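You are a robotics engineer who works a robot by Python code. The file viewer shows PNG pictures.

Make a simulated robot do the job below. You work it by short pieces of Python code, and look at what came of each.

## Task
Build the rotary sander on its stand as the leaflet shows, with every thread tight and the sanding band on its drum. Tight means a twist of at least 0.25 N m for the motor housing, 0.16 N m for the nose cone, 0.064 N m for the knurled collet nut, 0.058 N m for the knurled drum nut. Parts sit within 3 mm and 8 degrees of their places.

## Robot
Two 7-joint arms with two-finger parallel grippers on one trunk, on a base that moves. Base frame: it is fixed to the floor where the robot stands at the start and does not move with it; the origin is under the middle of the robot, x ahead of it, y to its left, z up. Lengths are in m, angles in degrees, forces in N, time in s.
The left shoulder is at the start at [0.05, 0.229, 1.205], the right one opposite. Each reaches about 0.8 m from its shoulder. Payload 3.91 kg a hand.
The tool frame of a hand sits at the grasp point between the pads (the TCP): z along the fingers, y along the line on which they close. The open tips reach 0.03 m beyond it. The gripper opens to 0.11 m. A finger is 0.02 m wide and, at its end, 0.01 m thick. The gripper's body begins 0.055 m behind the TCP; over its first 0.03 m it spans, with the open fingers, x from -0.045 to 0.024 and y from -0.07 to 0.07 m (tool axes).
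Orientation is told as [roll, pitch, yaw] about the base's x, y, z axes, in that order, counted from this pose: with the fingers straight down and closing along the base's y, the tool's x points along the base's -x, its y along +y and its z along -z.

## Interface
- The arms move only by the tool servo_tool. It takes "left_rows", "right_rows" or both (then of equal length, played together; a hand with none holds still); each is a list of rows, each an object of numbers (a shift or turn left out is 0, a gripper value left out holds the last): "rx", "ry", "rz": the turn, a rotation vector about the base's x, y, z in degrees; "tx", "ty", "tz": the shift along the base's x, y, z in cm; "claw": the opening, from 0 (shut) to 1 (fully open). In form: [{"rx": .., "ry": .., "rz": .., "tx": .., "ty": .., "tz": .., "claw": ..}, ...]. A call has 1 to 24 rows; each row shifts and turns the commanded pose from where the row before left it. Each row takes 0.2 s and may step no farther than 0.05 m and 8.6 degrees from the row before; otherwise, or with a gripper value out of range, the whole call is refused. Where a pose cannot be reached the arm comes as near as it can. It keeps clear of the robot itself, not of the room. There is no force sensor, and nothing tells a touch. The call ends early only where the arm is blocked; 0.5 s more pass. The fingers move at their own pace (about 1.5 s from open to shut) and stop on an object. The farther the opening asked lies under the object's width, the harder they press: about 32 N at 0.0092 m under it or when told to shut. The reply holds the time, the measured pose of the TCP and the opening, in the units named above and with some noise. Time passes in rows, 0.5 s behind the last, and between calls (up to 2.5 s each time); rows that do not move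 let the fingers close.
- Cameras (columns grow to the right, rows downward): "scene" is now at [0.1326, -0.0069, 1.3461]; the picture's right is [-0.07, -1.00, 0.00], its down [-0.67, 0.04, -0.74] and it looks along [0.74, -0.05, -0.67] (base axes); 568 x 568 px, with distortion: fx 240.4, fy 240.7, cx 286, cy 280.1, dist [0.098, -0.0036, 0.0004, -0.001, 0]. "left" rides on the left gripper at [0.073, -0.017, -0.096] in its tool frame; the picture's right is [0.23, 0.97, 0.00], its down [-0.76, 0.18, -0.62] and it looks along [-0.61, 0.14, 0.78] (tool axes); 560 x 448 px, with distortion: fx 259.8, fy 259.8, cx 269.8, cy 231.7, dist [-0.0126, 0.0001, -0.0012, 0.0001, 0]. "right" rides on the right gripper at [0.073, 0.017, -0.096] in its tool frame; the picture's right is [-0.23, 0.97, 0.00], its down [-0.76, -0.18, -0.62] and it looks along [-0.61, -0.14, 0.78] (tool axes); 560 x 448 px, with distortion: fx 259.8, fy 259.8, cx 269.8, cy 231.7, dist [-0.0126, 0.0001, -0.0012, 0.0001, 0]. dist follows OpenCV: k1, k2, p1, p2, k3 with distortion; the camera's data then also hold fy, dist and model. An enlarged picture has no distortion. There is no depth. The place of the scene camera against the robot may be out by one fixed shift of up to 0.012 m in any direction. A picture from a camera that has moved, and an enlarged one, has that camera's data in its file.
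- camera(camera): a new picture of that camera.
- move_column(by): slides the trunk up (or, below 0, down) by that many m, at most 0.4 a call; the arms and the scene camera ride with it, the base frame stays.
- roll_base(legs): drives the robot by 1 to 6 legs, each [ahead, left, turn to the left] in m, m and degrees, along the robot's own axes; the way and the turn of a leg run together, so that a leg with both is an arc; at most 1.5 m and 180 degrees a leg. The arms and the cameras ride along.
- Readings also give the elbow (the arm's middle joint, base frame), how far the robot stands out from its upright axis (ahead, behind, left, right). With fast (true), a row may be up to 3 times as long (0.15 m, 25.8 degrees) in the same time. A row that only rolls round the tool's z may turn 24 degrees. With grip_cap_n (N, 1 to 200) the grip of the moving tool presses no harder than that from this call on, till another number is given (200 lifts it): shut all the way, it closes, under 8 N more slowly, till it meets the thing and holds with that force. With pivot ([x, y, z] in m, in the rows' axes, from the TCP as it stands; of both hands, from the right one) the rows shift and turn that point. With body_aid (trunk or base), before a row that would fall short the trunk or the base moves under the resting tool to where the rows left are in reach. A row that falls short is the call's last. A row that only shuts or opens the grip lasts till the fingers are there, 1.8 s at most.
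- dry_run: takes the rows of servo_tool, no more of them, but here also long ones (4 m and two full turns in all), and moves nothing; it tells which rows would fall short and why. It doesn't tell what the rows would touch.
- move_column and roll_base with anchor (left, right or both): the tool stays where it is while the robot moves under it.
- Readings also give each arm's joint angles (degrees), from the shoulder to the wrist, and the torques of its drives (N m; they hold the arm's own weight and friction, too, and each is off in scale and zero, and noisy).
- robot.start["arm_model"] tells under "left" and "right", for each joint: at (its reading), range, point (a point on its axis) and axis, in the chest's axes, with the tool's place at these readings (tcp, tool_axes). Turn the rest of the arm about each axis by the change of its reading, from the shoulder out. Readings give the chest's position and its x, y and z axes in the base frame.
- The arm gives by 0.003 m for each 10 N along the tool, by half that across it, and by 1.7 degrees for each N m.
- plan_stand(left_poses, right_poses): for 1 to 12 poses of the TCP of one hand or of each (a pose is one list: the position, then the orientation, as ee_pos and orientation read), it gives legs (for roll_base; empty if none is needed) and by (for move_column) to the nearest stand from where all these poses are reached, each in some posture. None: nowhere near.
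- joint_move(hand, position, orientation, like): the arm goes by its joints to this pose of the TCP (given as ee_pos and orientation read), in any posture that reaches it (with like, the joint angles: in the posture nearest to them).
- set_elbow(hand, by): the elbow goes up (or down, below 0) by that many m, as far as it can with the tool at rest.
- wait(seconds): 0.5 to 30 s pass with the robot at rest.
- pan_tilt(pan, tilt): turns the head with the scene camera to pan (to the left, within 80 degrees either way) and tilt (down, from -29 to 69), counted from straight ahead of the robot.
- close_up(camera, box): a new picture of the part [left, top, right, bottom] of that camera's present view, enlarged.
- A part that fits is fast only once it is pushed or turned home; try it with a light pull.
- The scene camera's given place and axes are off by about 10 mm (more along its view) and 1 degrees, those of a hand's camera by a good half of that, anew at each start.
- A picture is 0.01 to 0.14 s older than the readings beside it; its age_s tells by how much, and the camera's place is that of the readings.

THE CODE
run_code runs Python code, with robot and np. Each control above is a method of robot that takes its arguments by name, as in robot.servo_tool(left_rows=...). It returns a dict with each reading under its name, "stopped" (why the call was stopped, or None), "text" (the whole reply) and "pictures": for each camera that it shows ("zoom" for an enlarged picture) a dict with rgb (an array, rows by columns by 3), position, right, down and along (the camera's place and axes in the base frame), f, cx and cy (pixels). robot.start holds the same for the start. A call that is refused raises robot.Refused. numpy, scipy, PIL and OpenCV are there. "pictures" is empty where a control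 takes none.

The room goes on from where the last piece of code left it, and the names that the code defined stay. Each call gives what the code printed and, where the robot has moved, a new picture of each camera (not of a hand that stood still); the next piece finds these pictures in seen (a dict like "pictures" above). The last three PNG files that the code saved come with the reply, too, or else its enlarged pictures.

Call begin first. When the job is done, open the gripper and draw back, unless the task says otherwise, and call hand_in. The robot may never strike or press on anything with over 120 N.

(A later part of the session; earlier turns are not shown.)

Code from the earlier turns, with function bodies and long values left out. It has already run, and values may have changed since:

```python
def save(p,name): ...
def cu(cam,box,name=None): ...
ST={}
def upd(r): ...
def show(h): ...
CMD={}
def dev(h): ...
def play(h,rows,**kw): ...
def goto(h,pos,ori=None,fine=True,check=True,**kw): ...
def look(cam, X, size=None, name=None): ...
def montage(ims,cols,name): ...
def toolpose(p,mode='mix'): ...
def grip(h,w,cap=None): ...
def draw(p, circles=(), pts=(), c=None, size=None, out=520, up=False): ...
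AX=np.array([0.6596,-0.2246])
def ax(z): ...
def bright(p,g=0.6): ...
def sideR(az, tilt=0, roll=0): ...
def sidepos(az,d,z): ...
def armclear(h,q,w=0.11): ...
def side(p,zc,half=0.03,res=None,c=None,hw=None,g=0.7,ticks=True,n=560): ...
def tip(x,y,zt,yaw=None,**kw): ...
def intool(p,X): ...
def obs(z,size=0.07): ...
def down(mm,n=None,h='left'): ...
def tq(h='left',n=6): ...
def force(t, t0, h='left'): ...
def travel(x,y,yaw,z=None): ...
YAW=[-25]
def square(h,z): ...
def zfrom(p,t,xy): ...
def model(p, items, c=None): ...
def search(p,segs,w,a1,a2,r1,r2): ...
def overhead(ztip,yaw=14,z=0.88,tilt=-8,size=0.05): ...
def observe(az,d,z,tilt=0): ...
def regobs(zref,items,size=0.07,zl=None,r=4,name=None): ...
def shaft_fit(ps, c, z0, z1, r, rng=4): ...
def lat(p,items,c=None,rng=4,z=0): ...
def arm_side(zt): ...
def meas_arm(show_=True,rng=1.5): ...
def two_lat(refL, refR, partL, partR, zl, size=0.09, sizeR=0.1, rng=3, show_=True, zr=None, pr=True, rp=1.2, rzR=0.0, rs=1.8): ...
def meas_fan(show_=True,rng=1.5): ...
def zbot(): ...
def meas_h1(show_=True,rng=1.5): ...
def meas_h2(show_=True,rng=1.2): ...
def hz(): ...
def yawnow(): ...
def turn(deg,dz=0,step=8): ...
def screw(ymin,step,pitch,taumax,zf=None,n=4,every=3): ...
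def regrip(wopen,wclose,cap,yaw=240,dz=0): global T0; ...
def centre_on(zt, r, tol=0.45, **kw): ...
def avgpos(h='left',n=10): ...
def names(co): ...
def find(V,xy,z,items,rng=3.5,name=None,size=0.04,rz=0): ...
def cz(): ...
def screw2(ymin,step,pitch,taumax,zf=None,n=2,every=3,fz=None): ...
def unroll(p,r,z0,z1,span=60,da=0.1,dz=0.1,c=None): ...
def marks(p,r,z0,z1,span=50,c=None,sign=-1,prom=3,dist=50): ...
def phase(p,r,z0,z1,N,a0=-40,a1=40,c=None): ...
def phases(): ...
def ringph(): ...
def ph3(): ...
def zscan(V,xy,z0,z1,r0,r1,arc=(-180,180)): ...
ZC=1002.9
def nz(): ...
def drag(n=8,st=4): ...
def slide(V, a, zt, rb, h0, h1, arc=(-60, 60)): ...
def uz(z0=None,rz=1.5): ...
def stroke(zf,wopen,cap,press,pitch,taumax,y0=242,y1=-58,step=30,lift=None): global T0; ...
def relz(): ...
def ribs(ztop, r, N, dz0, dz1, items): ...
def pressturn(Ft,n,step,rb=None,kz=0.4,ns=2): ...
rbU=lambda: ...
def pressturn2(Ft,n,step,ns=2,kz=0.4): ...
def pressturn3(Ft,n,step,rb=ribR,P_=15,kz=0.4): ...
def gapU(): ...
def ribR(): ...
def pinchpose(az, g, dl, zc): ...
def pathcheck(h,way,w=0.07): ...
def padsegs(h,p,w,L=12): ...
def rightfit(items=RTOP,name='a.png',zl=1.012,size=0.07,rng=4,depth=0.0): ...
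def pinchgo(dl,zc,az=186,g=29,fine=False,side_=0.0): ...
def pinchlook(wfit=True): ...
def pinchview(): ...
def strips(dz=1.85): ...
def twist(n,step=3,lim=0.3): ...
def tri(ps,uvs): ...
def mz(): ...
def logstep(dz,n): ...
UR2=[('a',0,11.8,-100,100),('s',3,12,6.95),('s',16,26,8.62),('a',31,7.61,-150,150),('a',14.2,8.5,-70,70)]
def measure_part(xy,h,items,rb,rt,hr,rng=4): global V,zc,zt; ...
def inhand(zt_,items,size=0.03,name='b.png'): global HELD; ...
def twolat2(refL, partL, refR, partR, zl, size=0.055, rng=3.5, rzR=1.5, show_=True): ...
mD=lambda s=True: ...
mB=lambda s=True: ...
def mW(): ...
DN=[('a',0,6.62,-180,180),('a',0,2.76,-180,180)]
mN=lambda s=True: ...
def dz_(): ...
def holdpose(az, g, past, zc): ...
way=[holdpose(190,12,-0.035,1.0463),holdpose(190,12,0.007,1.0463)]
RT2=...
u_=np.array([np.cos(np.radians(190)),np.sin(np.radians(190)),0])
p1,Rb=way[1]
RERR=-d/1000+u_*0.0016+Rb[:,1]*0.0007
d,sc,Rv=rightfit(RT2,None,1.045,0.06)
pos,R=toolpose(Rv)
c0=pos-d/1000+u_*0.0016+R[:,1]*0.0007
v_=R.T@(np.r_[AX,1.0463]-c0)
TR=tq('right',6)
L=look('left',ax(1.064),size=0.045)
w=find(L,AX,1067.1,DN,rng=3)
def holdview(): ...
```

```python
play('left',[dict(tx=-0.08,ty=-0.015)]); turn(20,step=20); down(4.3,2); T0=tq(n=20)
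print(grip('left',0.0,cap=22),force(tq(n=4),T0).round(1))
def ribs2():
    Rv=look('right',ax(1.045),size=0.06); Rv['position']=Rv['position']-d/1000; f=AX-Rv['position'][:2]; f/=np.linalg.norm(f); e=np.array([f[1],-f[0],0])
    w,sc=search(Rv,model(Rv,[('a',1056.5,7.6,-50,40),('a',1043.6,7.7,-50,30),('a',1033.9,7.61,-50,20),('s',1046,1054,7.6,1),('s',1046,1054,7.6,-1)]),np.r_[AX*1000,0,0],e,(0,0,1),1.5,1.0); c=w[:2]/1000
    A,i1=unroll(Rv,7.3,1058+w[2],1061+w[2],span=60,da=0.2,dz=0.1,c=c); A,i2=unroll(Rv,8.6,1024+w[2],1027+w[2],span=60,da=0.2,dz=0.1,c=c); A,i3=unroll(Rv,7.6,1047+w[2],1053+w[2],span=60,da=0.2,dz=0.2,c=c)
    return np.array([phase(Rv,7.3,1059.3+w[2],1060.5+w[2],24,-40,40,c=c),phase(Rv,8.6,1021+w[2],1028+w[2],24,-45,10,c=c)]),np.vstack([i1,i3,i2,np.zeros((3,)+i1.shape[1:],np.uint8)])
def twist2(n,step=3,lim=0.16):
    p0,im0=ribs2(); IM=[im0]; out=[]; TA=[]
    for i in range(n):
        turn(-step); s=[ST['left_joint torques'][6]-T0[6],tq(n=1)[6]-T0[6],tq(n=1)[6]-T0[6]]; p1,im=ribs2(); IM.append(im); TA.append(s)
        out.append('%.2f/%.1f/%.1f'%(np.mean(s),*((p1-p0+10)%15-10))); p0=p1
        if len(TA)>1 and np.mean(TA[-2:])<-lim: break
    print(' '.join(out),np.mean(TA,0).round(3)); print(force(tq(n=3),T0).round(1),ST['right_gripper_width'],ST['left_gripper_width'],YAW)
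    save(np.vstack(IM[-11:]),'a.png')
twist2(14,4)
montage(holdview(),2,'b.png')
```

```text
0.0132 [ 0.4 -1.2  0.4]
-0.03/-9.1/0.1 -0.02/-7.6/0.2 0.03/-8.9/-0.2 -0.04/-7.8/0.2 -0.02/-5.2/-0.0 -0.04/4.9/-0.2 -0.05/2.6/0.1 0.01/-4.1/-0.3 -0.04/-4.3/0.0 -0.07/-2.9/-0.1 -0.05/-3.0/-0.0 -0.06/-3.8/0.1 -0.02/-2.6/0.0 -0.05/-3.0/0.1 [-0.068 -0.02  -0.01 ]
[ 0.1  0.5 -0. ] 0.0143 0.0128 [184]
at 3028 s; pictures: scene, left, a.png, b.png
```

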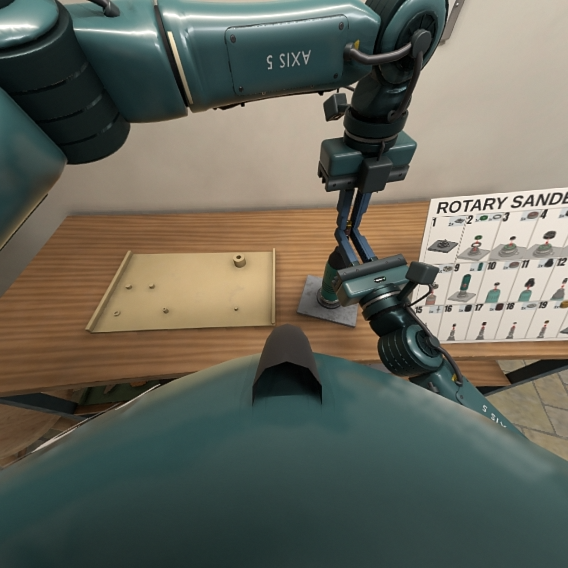

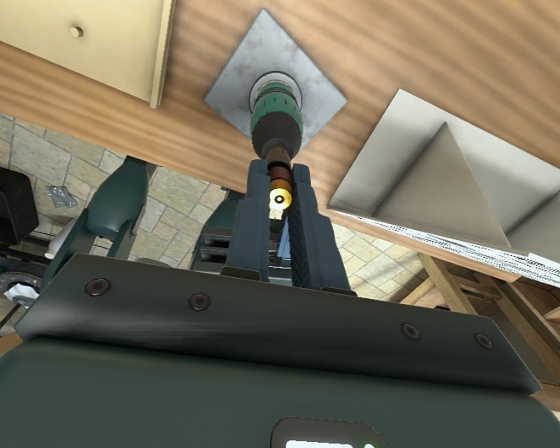

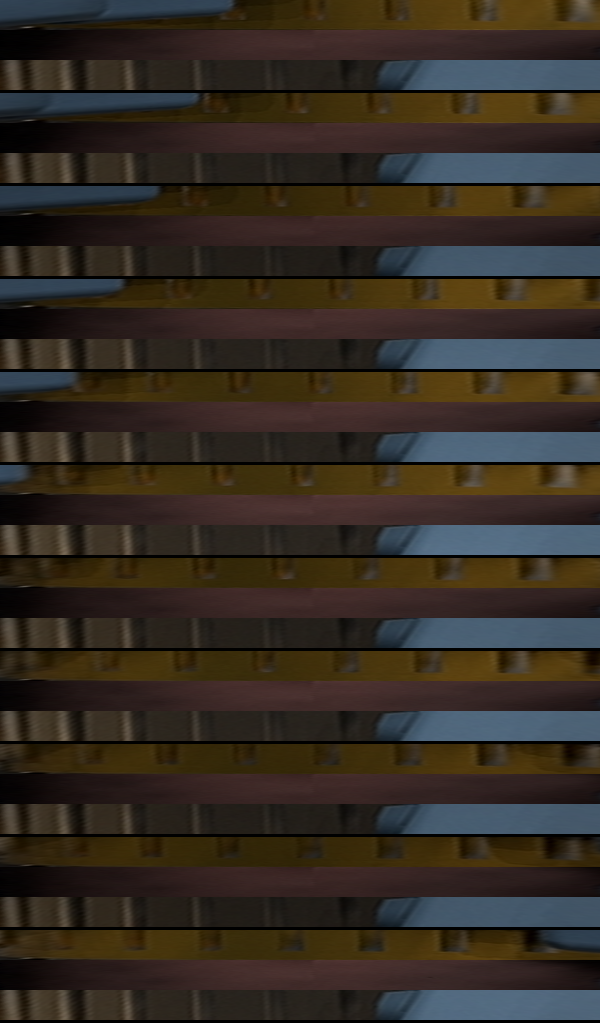

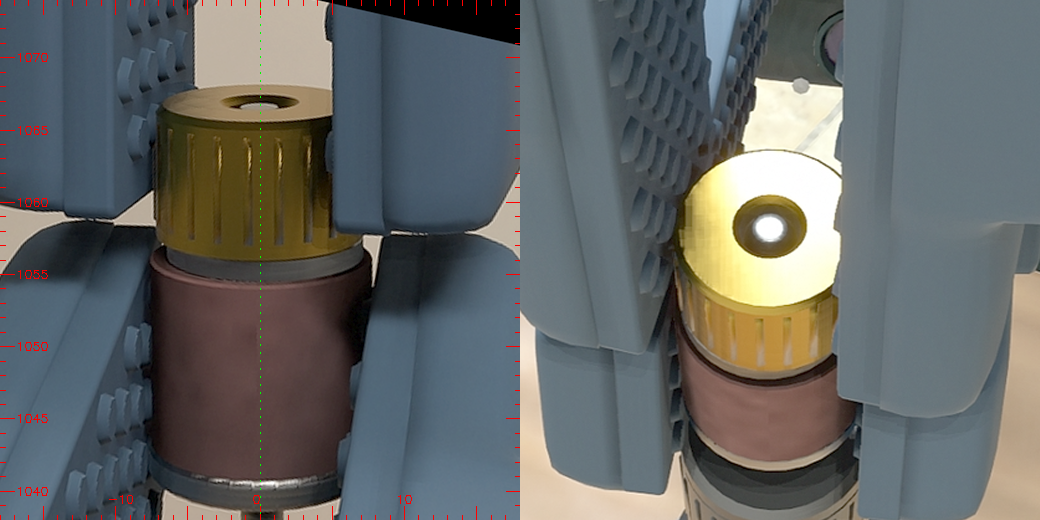

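```python
def nutz():
    Rv=look('right',ax(1.056),size=0.05); Rv['position']=Rv['position']-d/1000; f=AX-Rv['position'][:2]; f/=np.linalg.norm(f); e=np.array([f[1],-f[0],0])
    w,sc=search(Rv,model(Rv,[('a',1043.6,7.7,-50,30),('a',1041.9,7.6,-50,30),('s',1046,1054,7.6)]),np.r_[AX*1000,0,0],e,(0,0,1),1.5,1.0)
    w2,sc=search(Rv,model(Rv,[('a',1058.0,7.12,-35,35)]),w,e,(0,0,1),0,0.6); return Rv,round(1058.0+w2[2]-w[2],2)
print(nutz()[1])
def twist3(n,step,lim):
    TA=[]; out=[]
    for i in range(n):
        if YAW[0]-step<-60: break
        turn(-step,-0.8*step/360); s=[ST['left_joint torques'][6]-T0[6],tq(n=1)[6]-T0[6],tq(n=1)[6]-T0[6]]; TA.append(s); out.append('%.2f,%.2f'%(s[0],np.mean(s[1:])))
        if len(TA)>1 and np.mean(TA[-2:])<-lim: break
    print(' '.join(out),np.mean(TA,0).round(3)); print(force(tq(n=3),T0).round(1),ST['right_gripper_width'],ST['left_gripper_width'],YAW); return len(TA)>1 and np.mean(TA[-2:])<-lim
hit=twist3(22,7,0.09); print(hit,nutz()[1],ribs2()[0])
montage(holdview(),2,'b.png')
```

```text
1058.08
-0.05,-0.02 -0.12,0.02 -0.14,-0.04 -0.11,-0.03 -0.12,-0.01 -0.08,-0.00 -0.05,-0.03 -0.12,-0.01 -0.09,-0.04 -0.11,-0.01 -0.09,-0.04 -0.08,-0.04 -0.10,-0.01 -0.12,-0.07 -0.13,-0.01 -0.13,-0.06 -0.06,0.01 -0.07,-0.03 -0.16,-0.06 -0.09,-0.04 -0.12,-0.03 -0.08,-0.02 [-0.1   -0.045 -0.01 ]
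[ 1.1  0.1 -3.4] 0.0143 0.0134 [30]
False 1057.95 [-2.4375  6.86  ]
at 3056 s; pictures: scene, left, b.png
```

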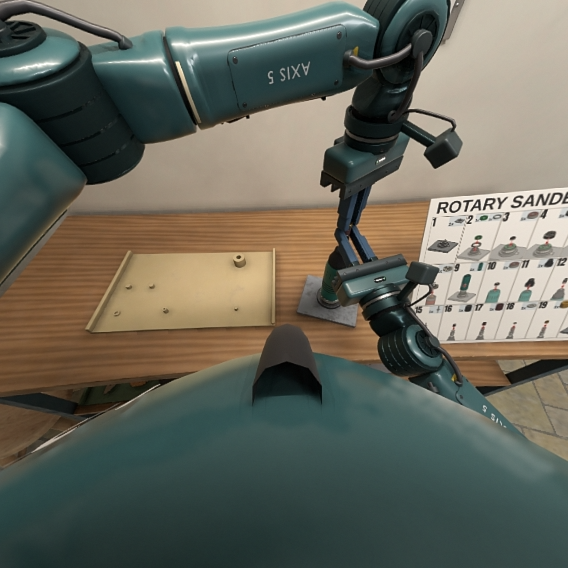

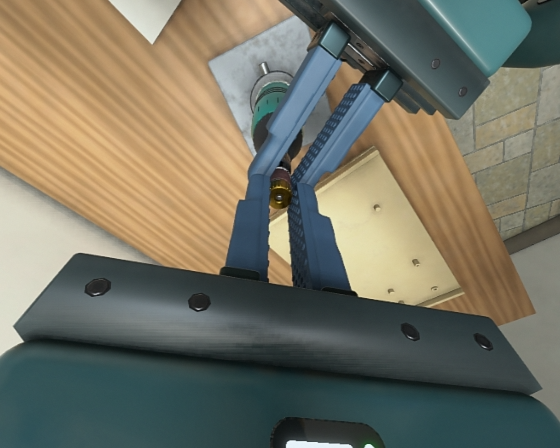

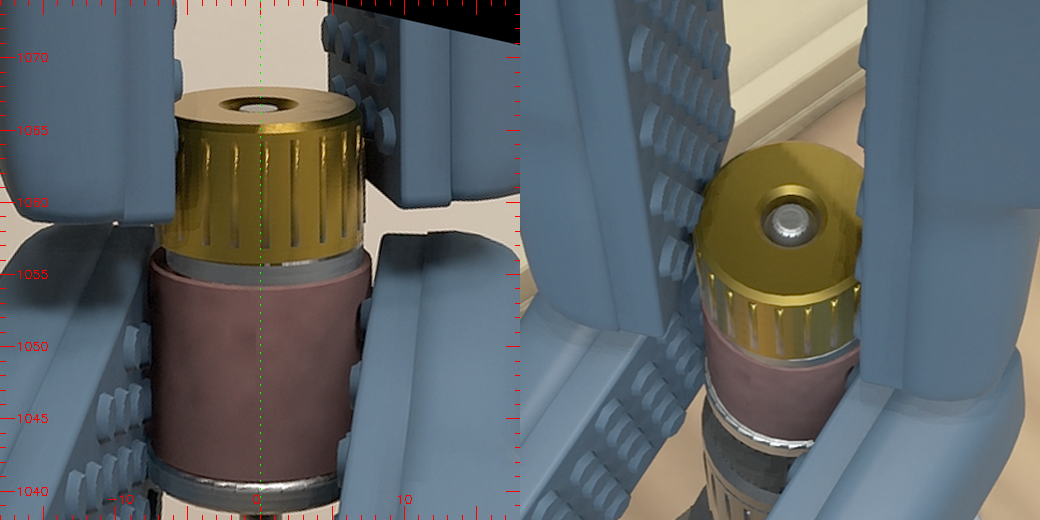

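```python
def strips3():
    Rv=look('right',ax(1.045),size=0.045); Rv['position']=Rv['position']-d/1000; f=AX-Rv['position'][:2]; f/=np.linalg.norm(f); e=np.array([f[1],-f[0],0])
    w,sc=search(Rv,model(Rv,[('a',1043.6,7.7,-50,30),('a',1041.9,7.6,-50,30),('s',1046,1054,7.6)]),np.r_[AX*1000,0,0],e,(0,0,1),1.5,1.0); c=w[:2]/1000
    kw=dict(span=50,da=0.125,c=c)
    A,i1=unroll(Rv,7.3,1059.2+w[2],1061+w[2],dz=0.08,**kw); A,i3=unroll(Rv,7.75,1042.4+w[2],1044.2+w[2],dz=0.05,**kw); A,i2=unroll(Rv,8.6,1030+w[2],1032+w[2],dz=0.1,**kw)
    im=np.vstack([i1,i3,i2,np.zeros((4,)+i1.shape[1:],np.uint8)]); return np.clip(255*(im/255.)**0.7*1.2,0,255).astype(np.uint8)
IM=[strips3()]; out=[]
for i in range(8):
    turn(-2.5); out.append(ST['left_joint torques'][6]-T0[6]); tq(n=1); IM.append(strips3())
print(np.round(out,2)); save(np.vstack(IM),'a.png')
```

```text
[-0.06 -0.08 -0.07 -0.08 -0.11 -0.05 -0.04 -0.09]
at 3063 s; pictures: scene, left, a.png
```

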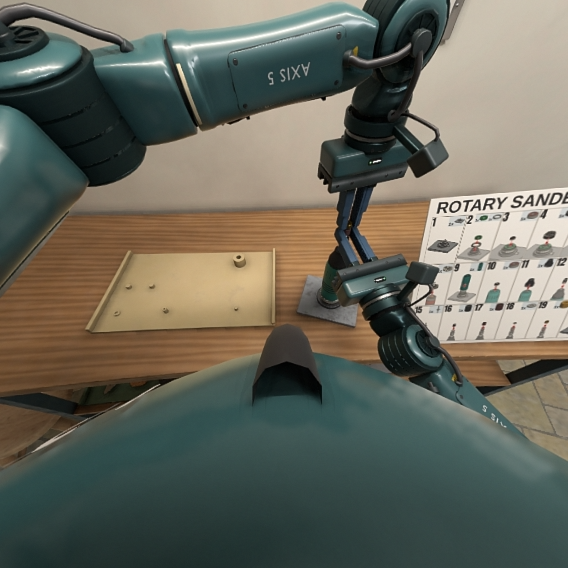

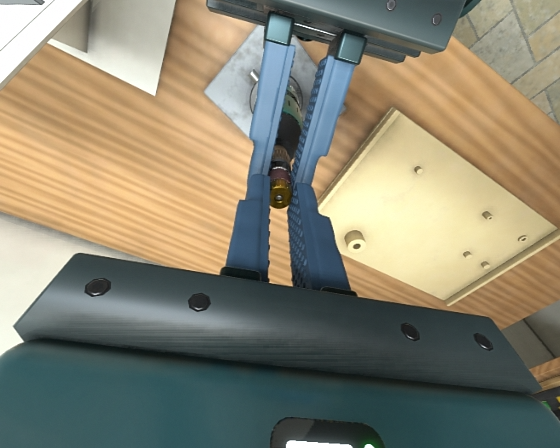

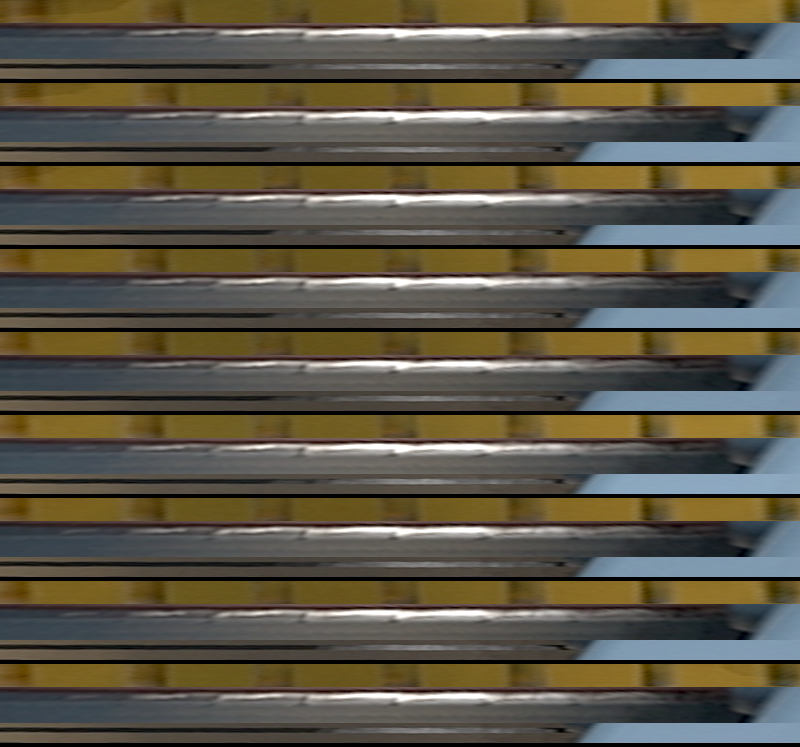

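```python
down(-0.0,1); grip('left',0.024); turn(230-YAW[0],step=22); T0=tq(n=20); print(nutz()[1])
print(grip('left',0.0,cap=200),force(tq(n=4),T0).round(1))
turn(-14,step=7); print(ST['left_joint torques'][6]-T0[6])
def strips3p():
    Rv=look('right',ax(1.05),size=0.045); Rv['position']=Rv['position']-d/1000; f=AX-Rv['position'][:2]; f/=np.linalg.norm(f); e=np.array([f[1],-f[0],0])
    w,sc=search(Rv,model(Rv,[('a',1043.6,7.7,-50,30),('a',1041.9,7.6,-50,30),('s',1046,1054,7.6)]),np.r_[AX*1000,0,0],e,(0,0,1),1.5,1.0); c=w[:2]/1000
    kw=dict(span=50,da=0.125,c=c)
    A,i1=unroll(Rv,7.3,1059.2+w[2],1062+w[2],dz=0.1,**kw); A,i3=unroll(Rv,7.75,1042.4+w[2],1044.2+w[2],dz=0.06,**kw)
    im=np.vstack([i1,i3,np.zeros((4,)+i1.shape[1:],np.uint8)]); return np.clip(255*(im/255.)**0.7*1.2,0,255).astype(np.uint8)
IM=[strips3p()]; out=[]
for i in range(10):
    turn(-5); out.append((ST['left_joint torques'][6]-T0[6],tq(n=1)[6]-T0[6])); IM.append(strips3p())
print(np.round(out,2).T,np.mean(out,0).round(3),nutz()[1],force(tq(n=3),T0).round(1)); save(np.vstack(IM),'a.png')
```

```text
1057.98
0.0131 [ 0.5 -0.7 -0. ]
-0.1125
[[-0.09 -0.12 -0.08 -0.12 -0.22 -0.13 -0.16 -0.1  -0.15 -0.1 ]
 [-0.1  -0.03 -0.08 -0.13 -0.06 -0.01 -0.12 -0.08 -0.06 -0.01]] [-0.13 -0.07] 1057.9 [ 0.4 -0.6 -1.3]
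at 3085 s; pictures: scene, left, a.png
```

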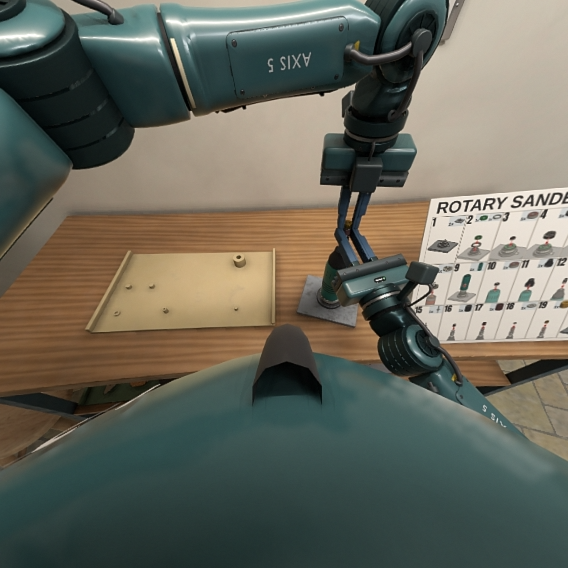

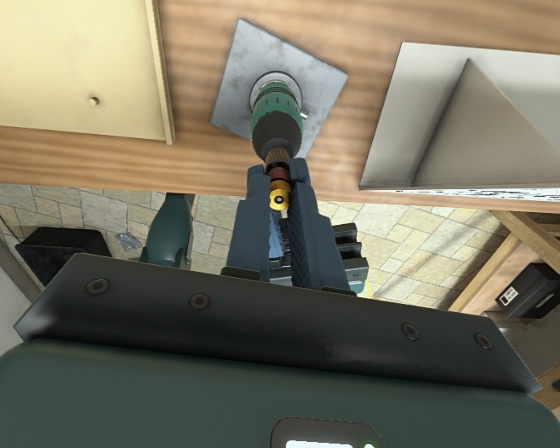

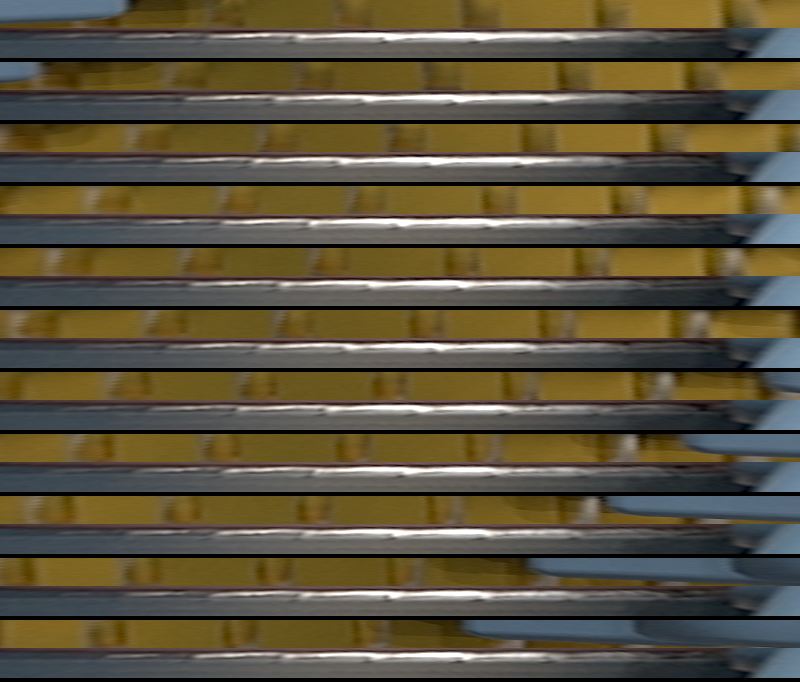

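```python
print(ribs2()[0],nutz()[1]); out=[]
for i in range(9):
    turn(-16,-0.02,step=8); out.append(ST['left_joint torques'][6]-T0[6])
print(np.round(out,2),np.mean(out).round(3),YAW,nutz()[1],ribs2()[0],force(tq(n=3),T0).round(1),ST['right_gripper_width'])
IM=[strips3p()]; out=[]
for i in range(8):
    turn(-4); out.append(ST['left_joint torques'][6]-T0[6]); tq(n=1); IM.append(strips3p())
print(np.round(out,2),np.mean(out).round(3),nutz()[1]); save(np.vstack(IM),'a.png'); montage(holdview(),2,'b.png')
```

```text
[6.1978 1.2429] 1057.9
[-0.13 -0.15 -0.22 -0.16 -0.12 -0.13 -0.2  -0.24 -0.17] -0.171 [22.0] 1058.03 [-4.813  -4.2693] [ 0.9 -0.  -0.6] 0.0143
[-0.14 -0.1  -0.06 -0.06 -0.21 -0.21 -0.24 -0.17] -0.151 1058.02
at 3100 s; pictures: scene, left, a.png, b.png
```

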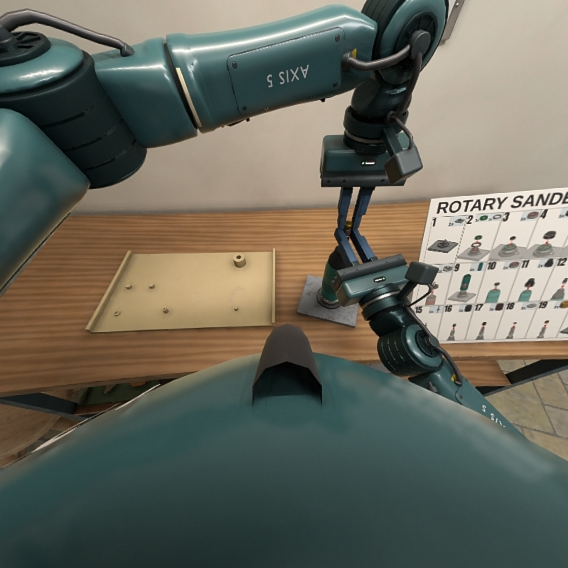

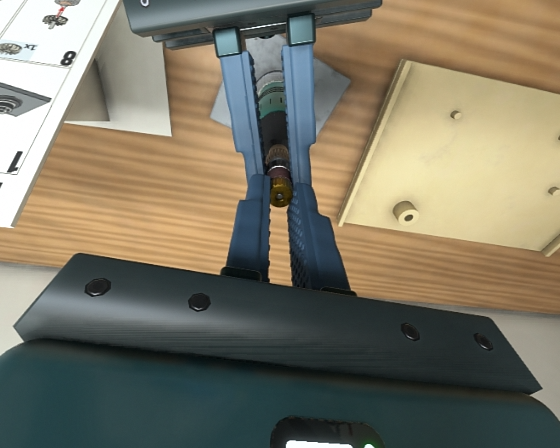

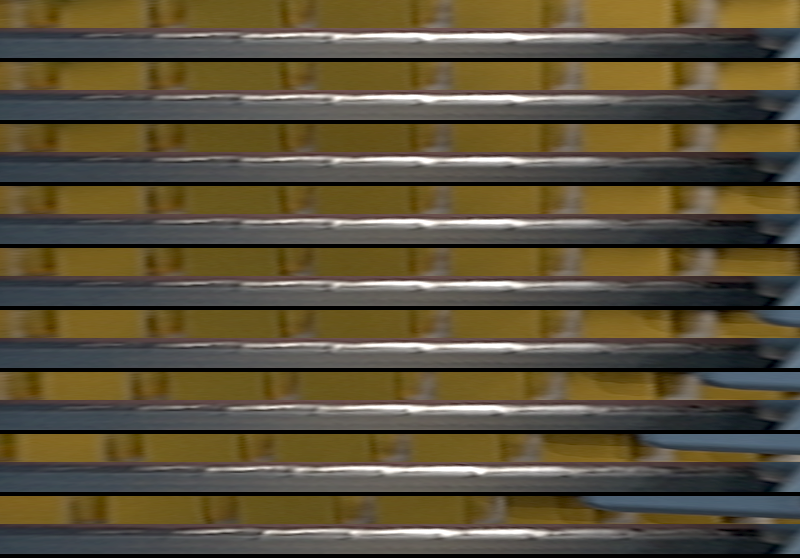

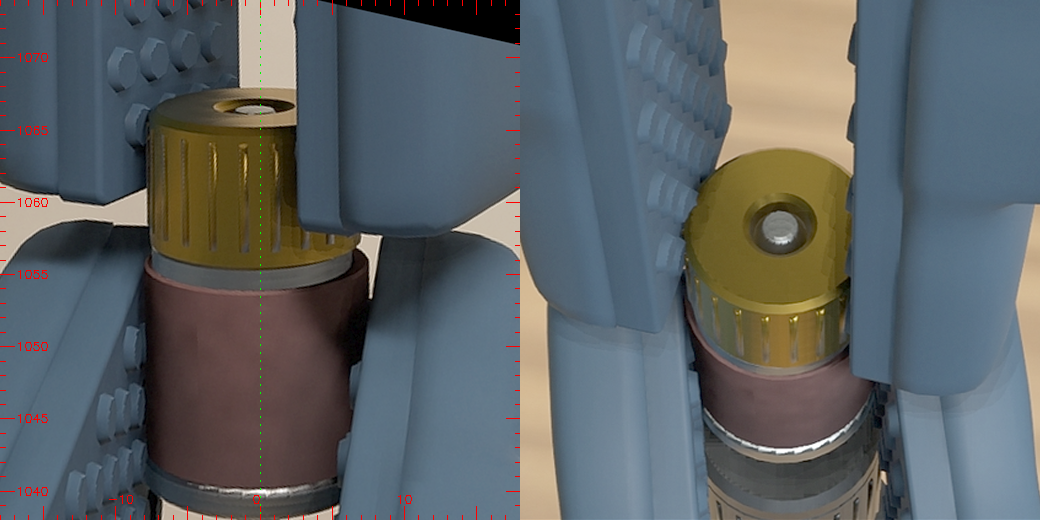

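```python
grip('left',0.04,cap=200); play('left',[dict(tz=1.5)]*3)
grip('right',0.05,cap=200)
p1,Rb=way[0]; goto('right',p1-RERR,Rb,fine=False,step=0.015); grip('right',0.07)
observe(194,0.09,1.045,-20)
Rv=regobs(ZC,UR2,size=0.07,zl=1018,r=3,name='b.png')
Ra=obs(1.05,0.065); Rb_=obs(1.015,0.065)
montage([side(Ra,1.05,0.022,n=560),side(Rb_,1.015,0.022,n=560)],2,'a.png')
```

```text
right [0.5724, -0.2474, 1.0445] [-179.4, 70.4, 14.3] w 0.0697 q [-25.0, 32.5, -23.6, 136.0, -109.6, -20.1, -58.2] t 3105.0
clear [0.062 0.128 0.049]
observer shift [ 0.24 -0.68  0.8 ] sc 1.32
at 3105 s; pictures: scene, right, left, b.png, a.png
```

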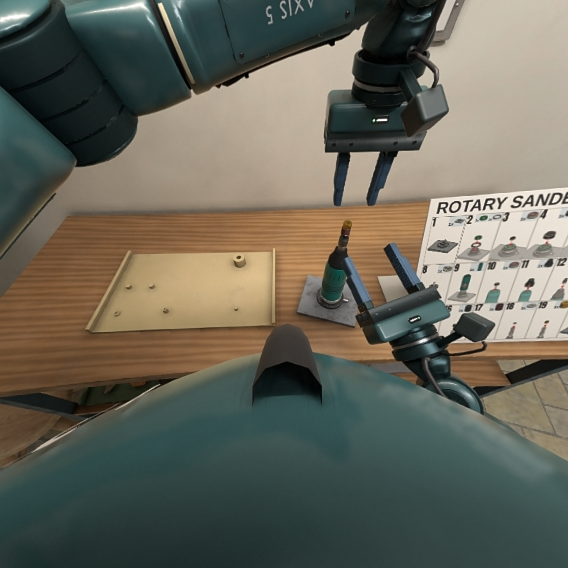

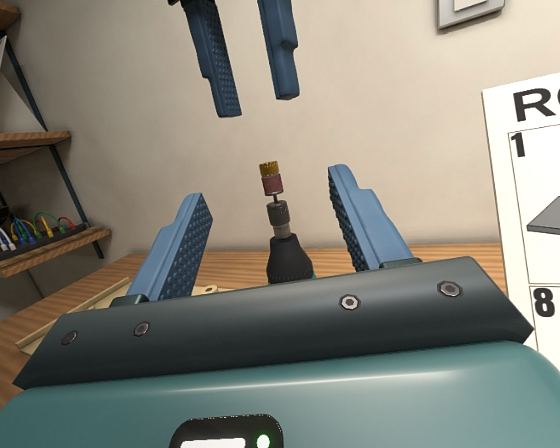

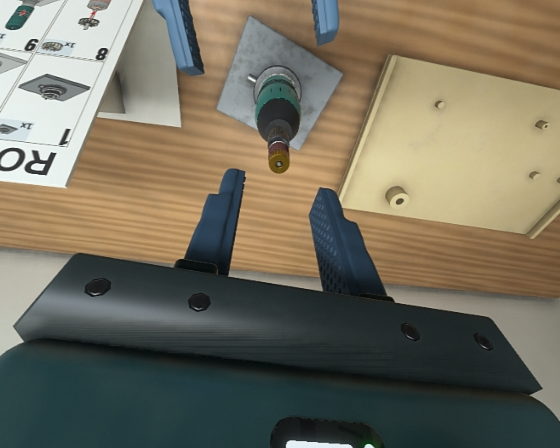

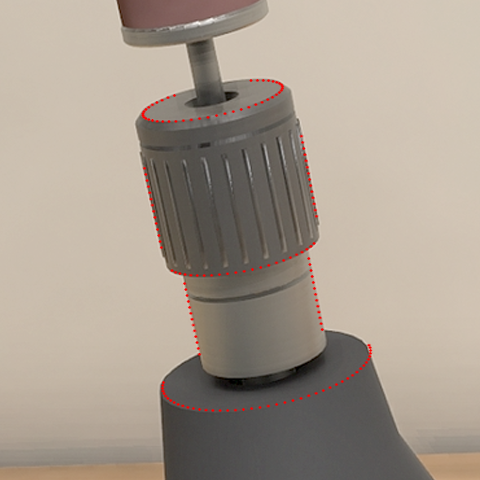

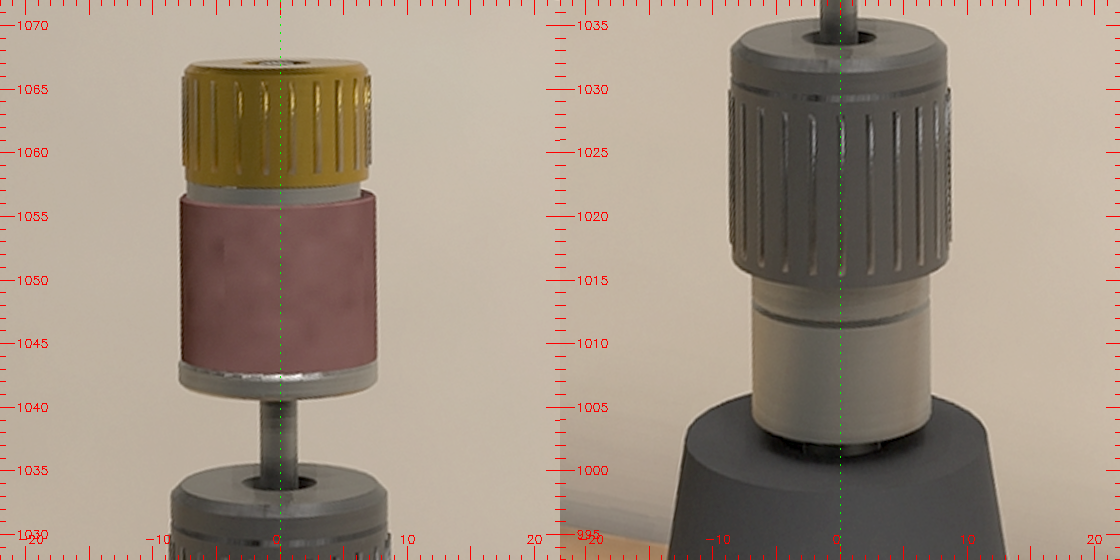

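```python
grip('left',0.09); travel(0.70,0.02,20,z=1.12)
way=[(sidepos(196,0.145,1.02),sideR(196,-10)),(sidepos(200,0.165,0.985),sideR(200,-4))]
pathcheck('right',way,0.09)
for p1,Rb in way: goto('right',p1,Rb,fine=False)
grip('right',0.09); show('right'); show('left'); print(armclear('right',ST['right_joint angles'],0.09)[0].round(3))
upd(robot.wait(seconds=3))
save(look('right',ax(0.945),size=0.36),'a.png'); save(cu('scene',(265,205,405,345)),'b.png'); save(cu('scene',(80,190,290,400)),'c.png')
```

```text
[ 0.069  0.131  0.055 -1.489] [ -45.   32.  -11.  142. -133.  -12.  -34.]
[ 0.063  0.114  0.097 -0.   ] [ -50.   42.   -7.  140. -132.  -16.  -28.]
right [0.5044, -0.2822, 0.9836] [178.7, 86.1, 18.2] w 0.0895 q [-47.2, 53.6, -14.4, 139.5, -111.1, -26.2, -46.3] t 3110.5
left [0.6985, 0.02, 1.1534] [0.1, -0.2, 19.3] w 0.0899 q [105.0, 36.6, -84.3, 99.0, -75.6, 102.4, -88.2] t 3110.5
[0.063 0.114 0.112]
at 3114 s; pictures: scene, right, left, a.png, b.png, c.png
```

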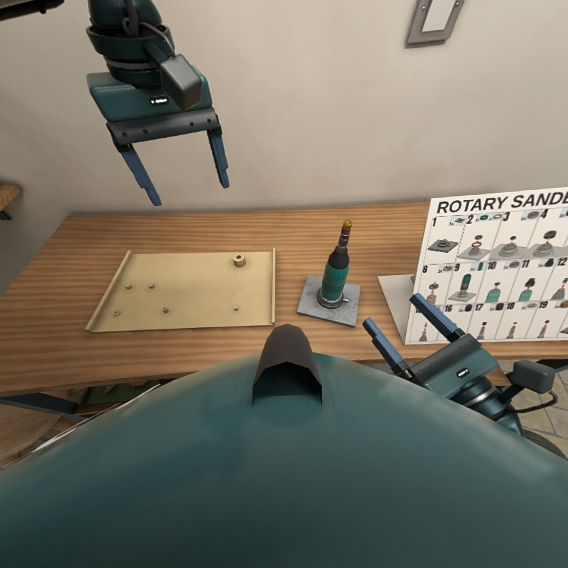

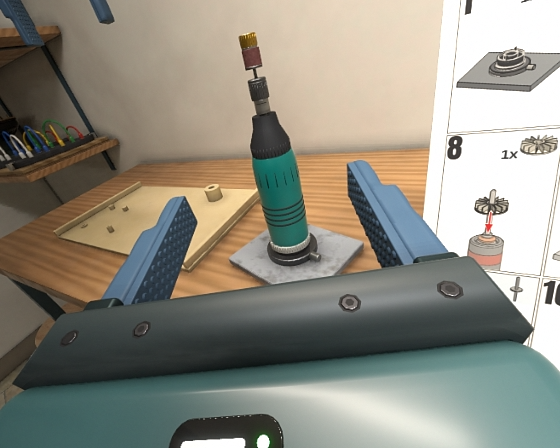

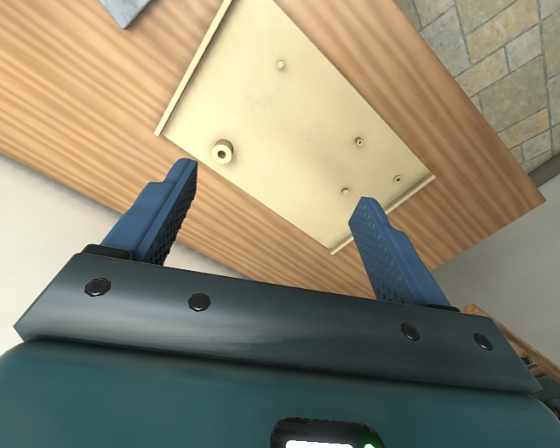

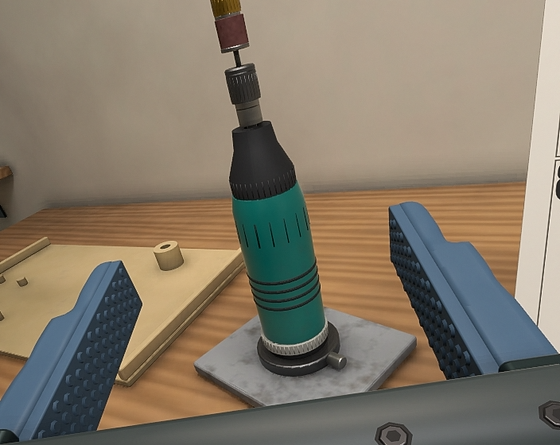

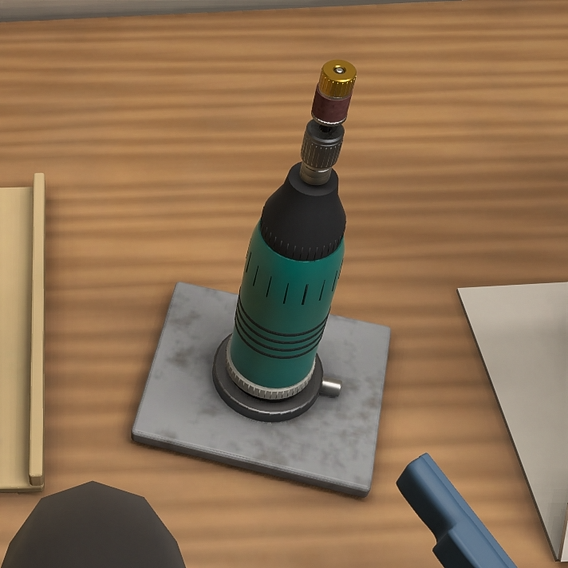

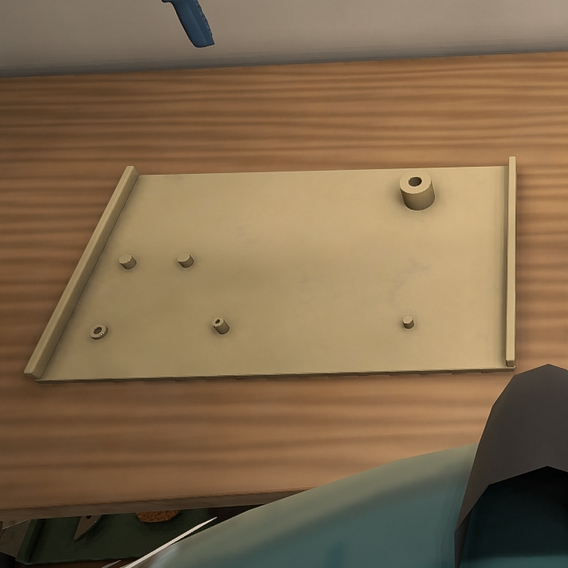

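```python
r = robot.camera(camera="scene")
print(r["text"][:1500])
from PIL import Image
Image.fromarray(r["pictures"]["scene"]["rgb"]).resize((1136,1136), Image.LANCZOS).save("final_scene.png")
r2 = robot.camera(camera="right")
Image.fromarray(r2["pictures"]["right"]["rgb"]).resize((1120,896), Image.LANCZOS).save("final_right.png")
r3 = robot.camera(camera="left")
Image.fromarray(r3["pictures"]["left"]["rgb"]).resize((1120,896), Image.LANCZOS).save("final_left.png")
```

```text
taken
at 3114 s; pictures: final_scene.png, final_right.png, final_left.png
```

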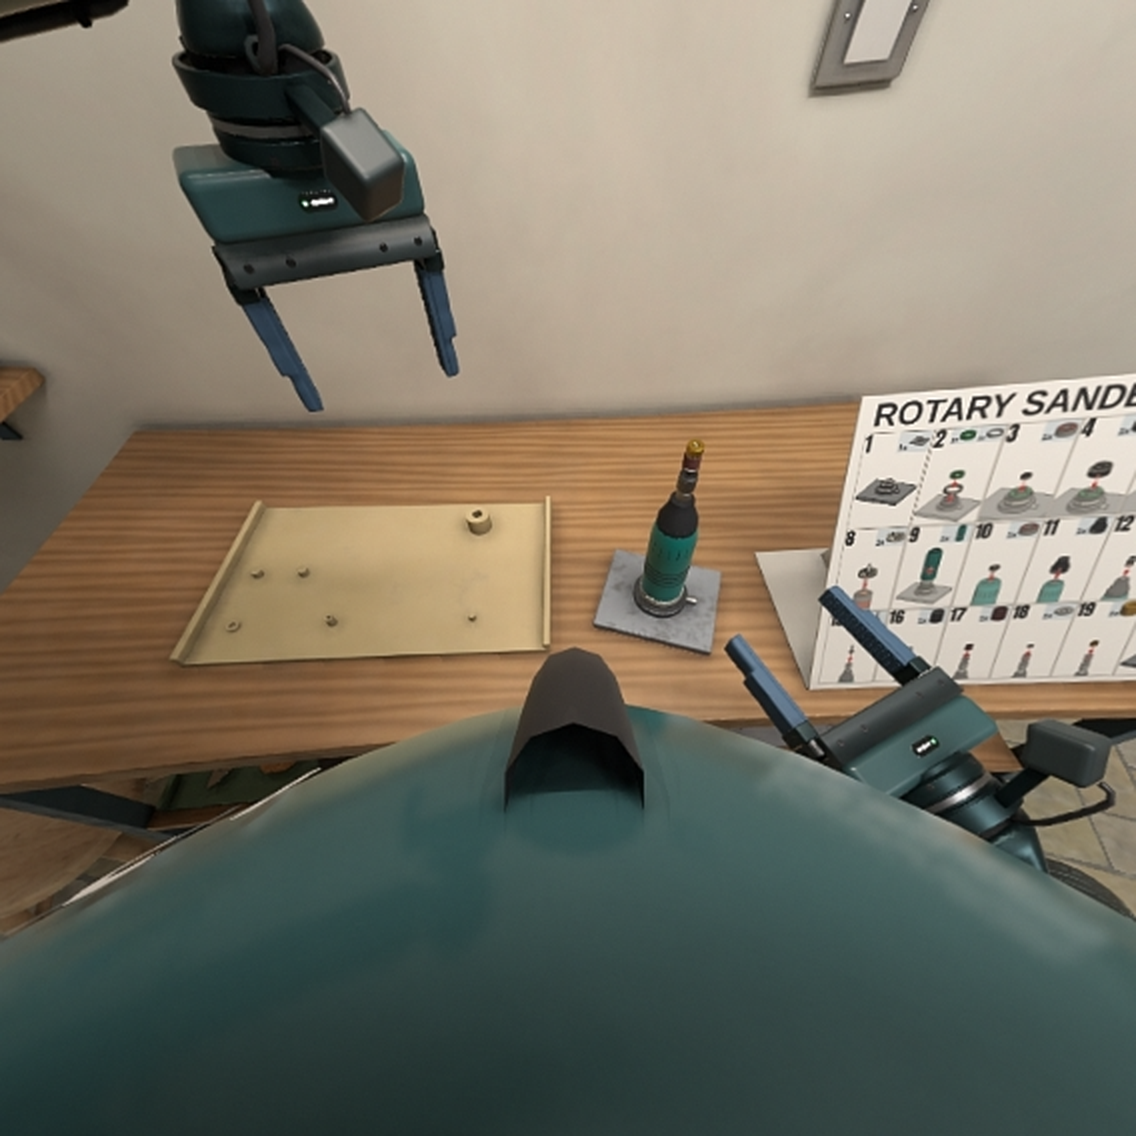

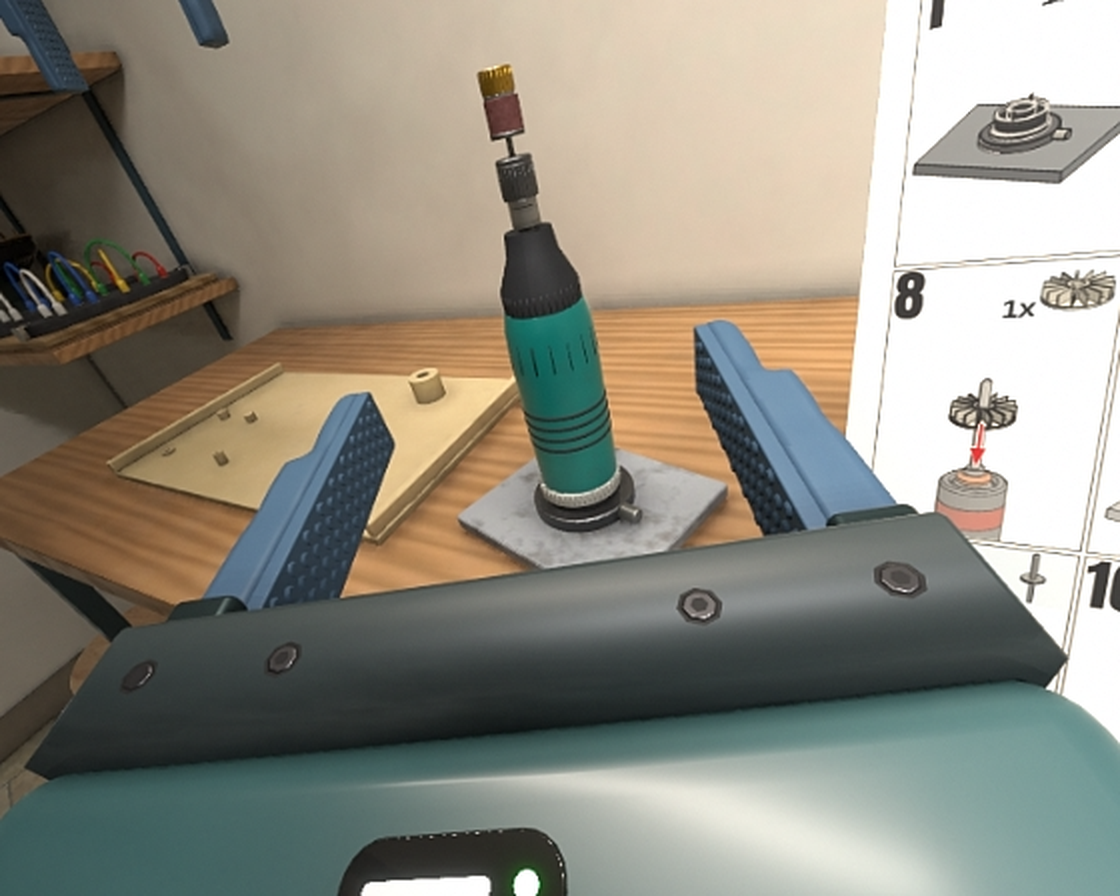

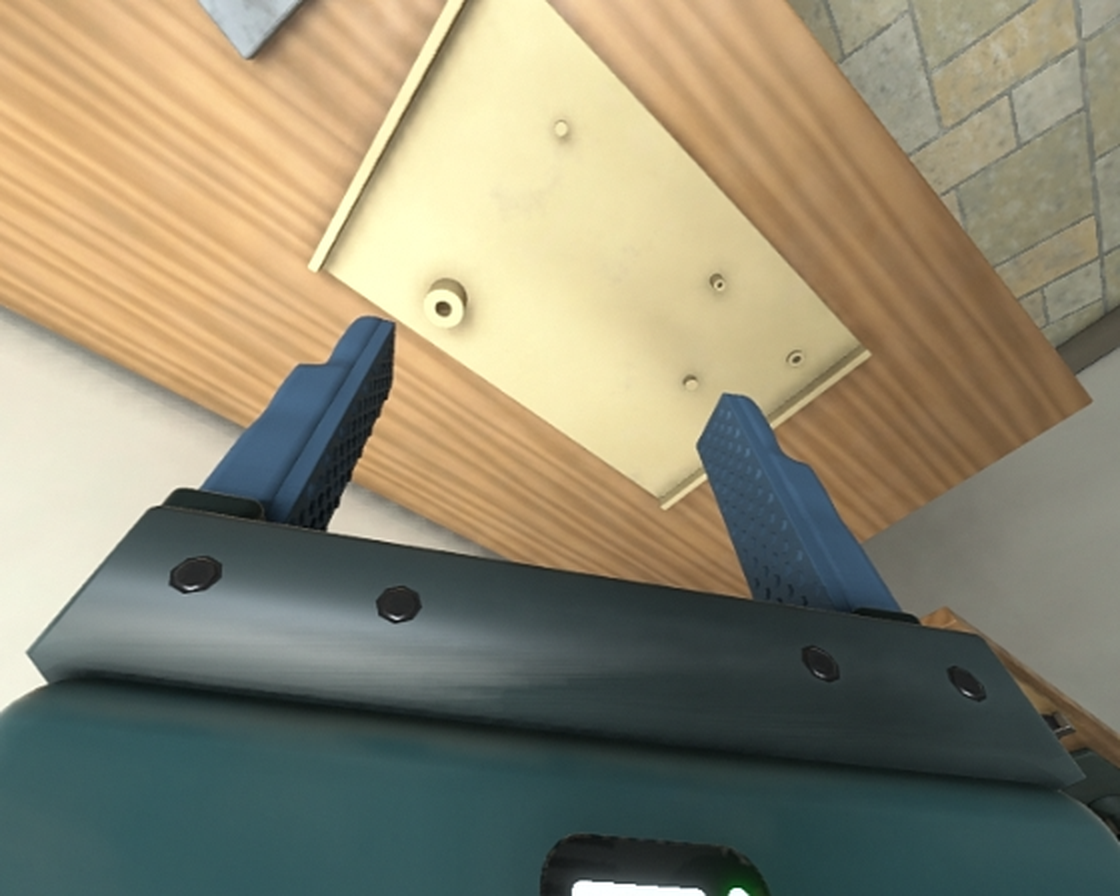

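Request:
hand_in()

```text
Handed in.
```

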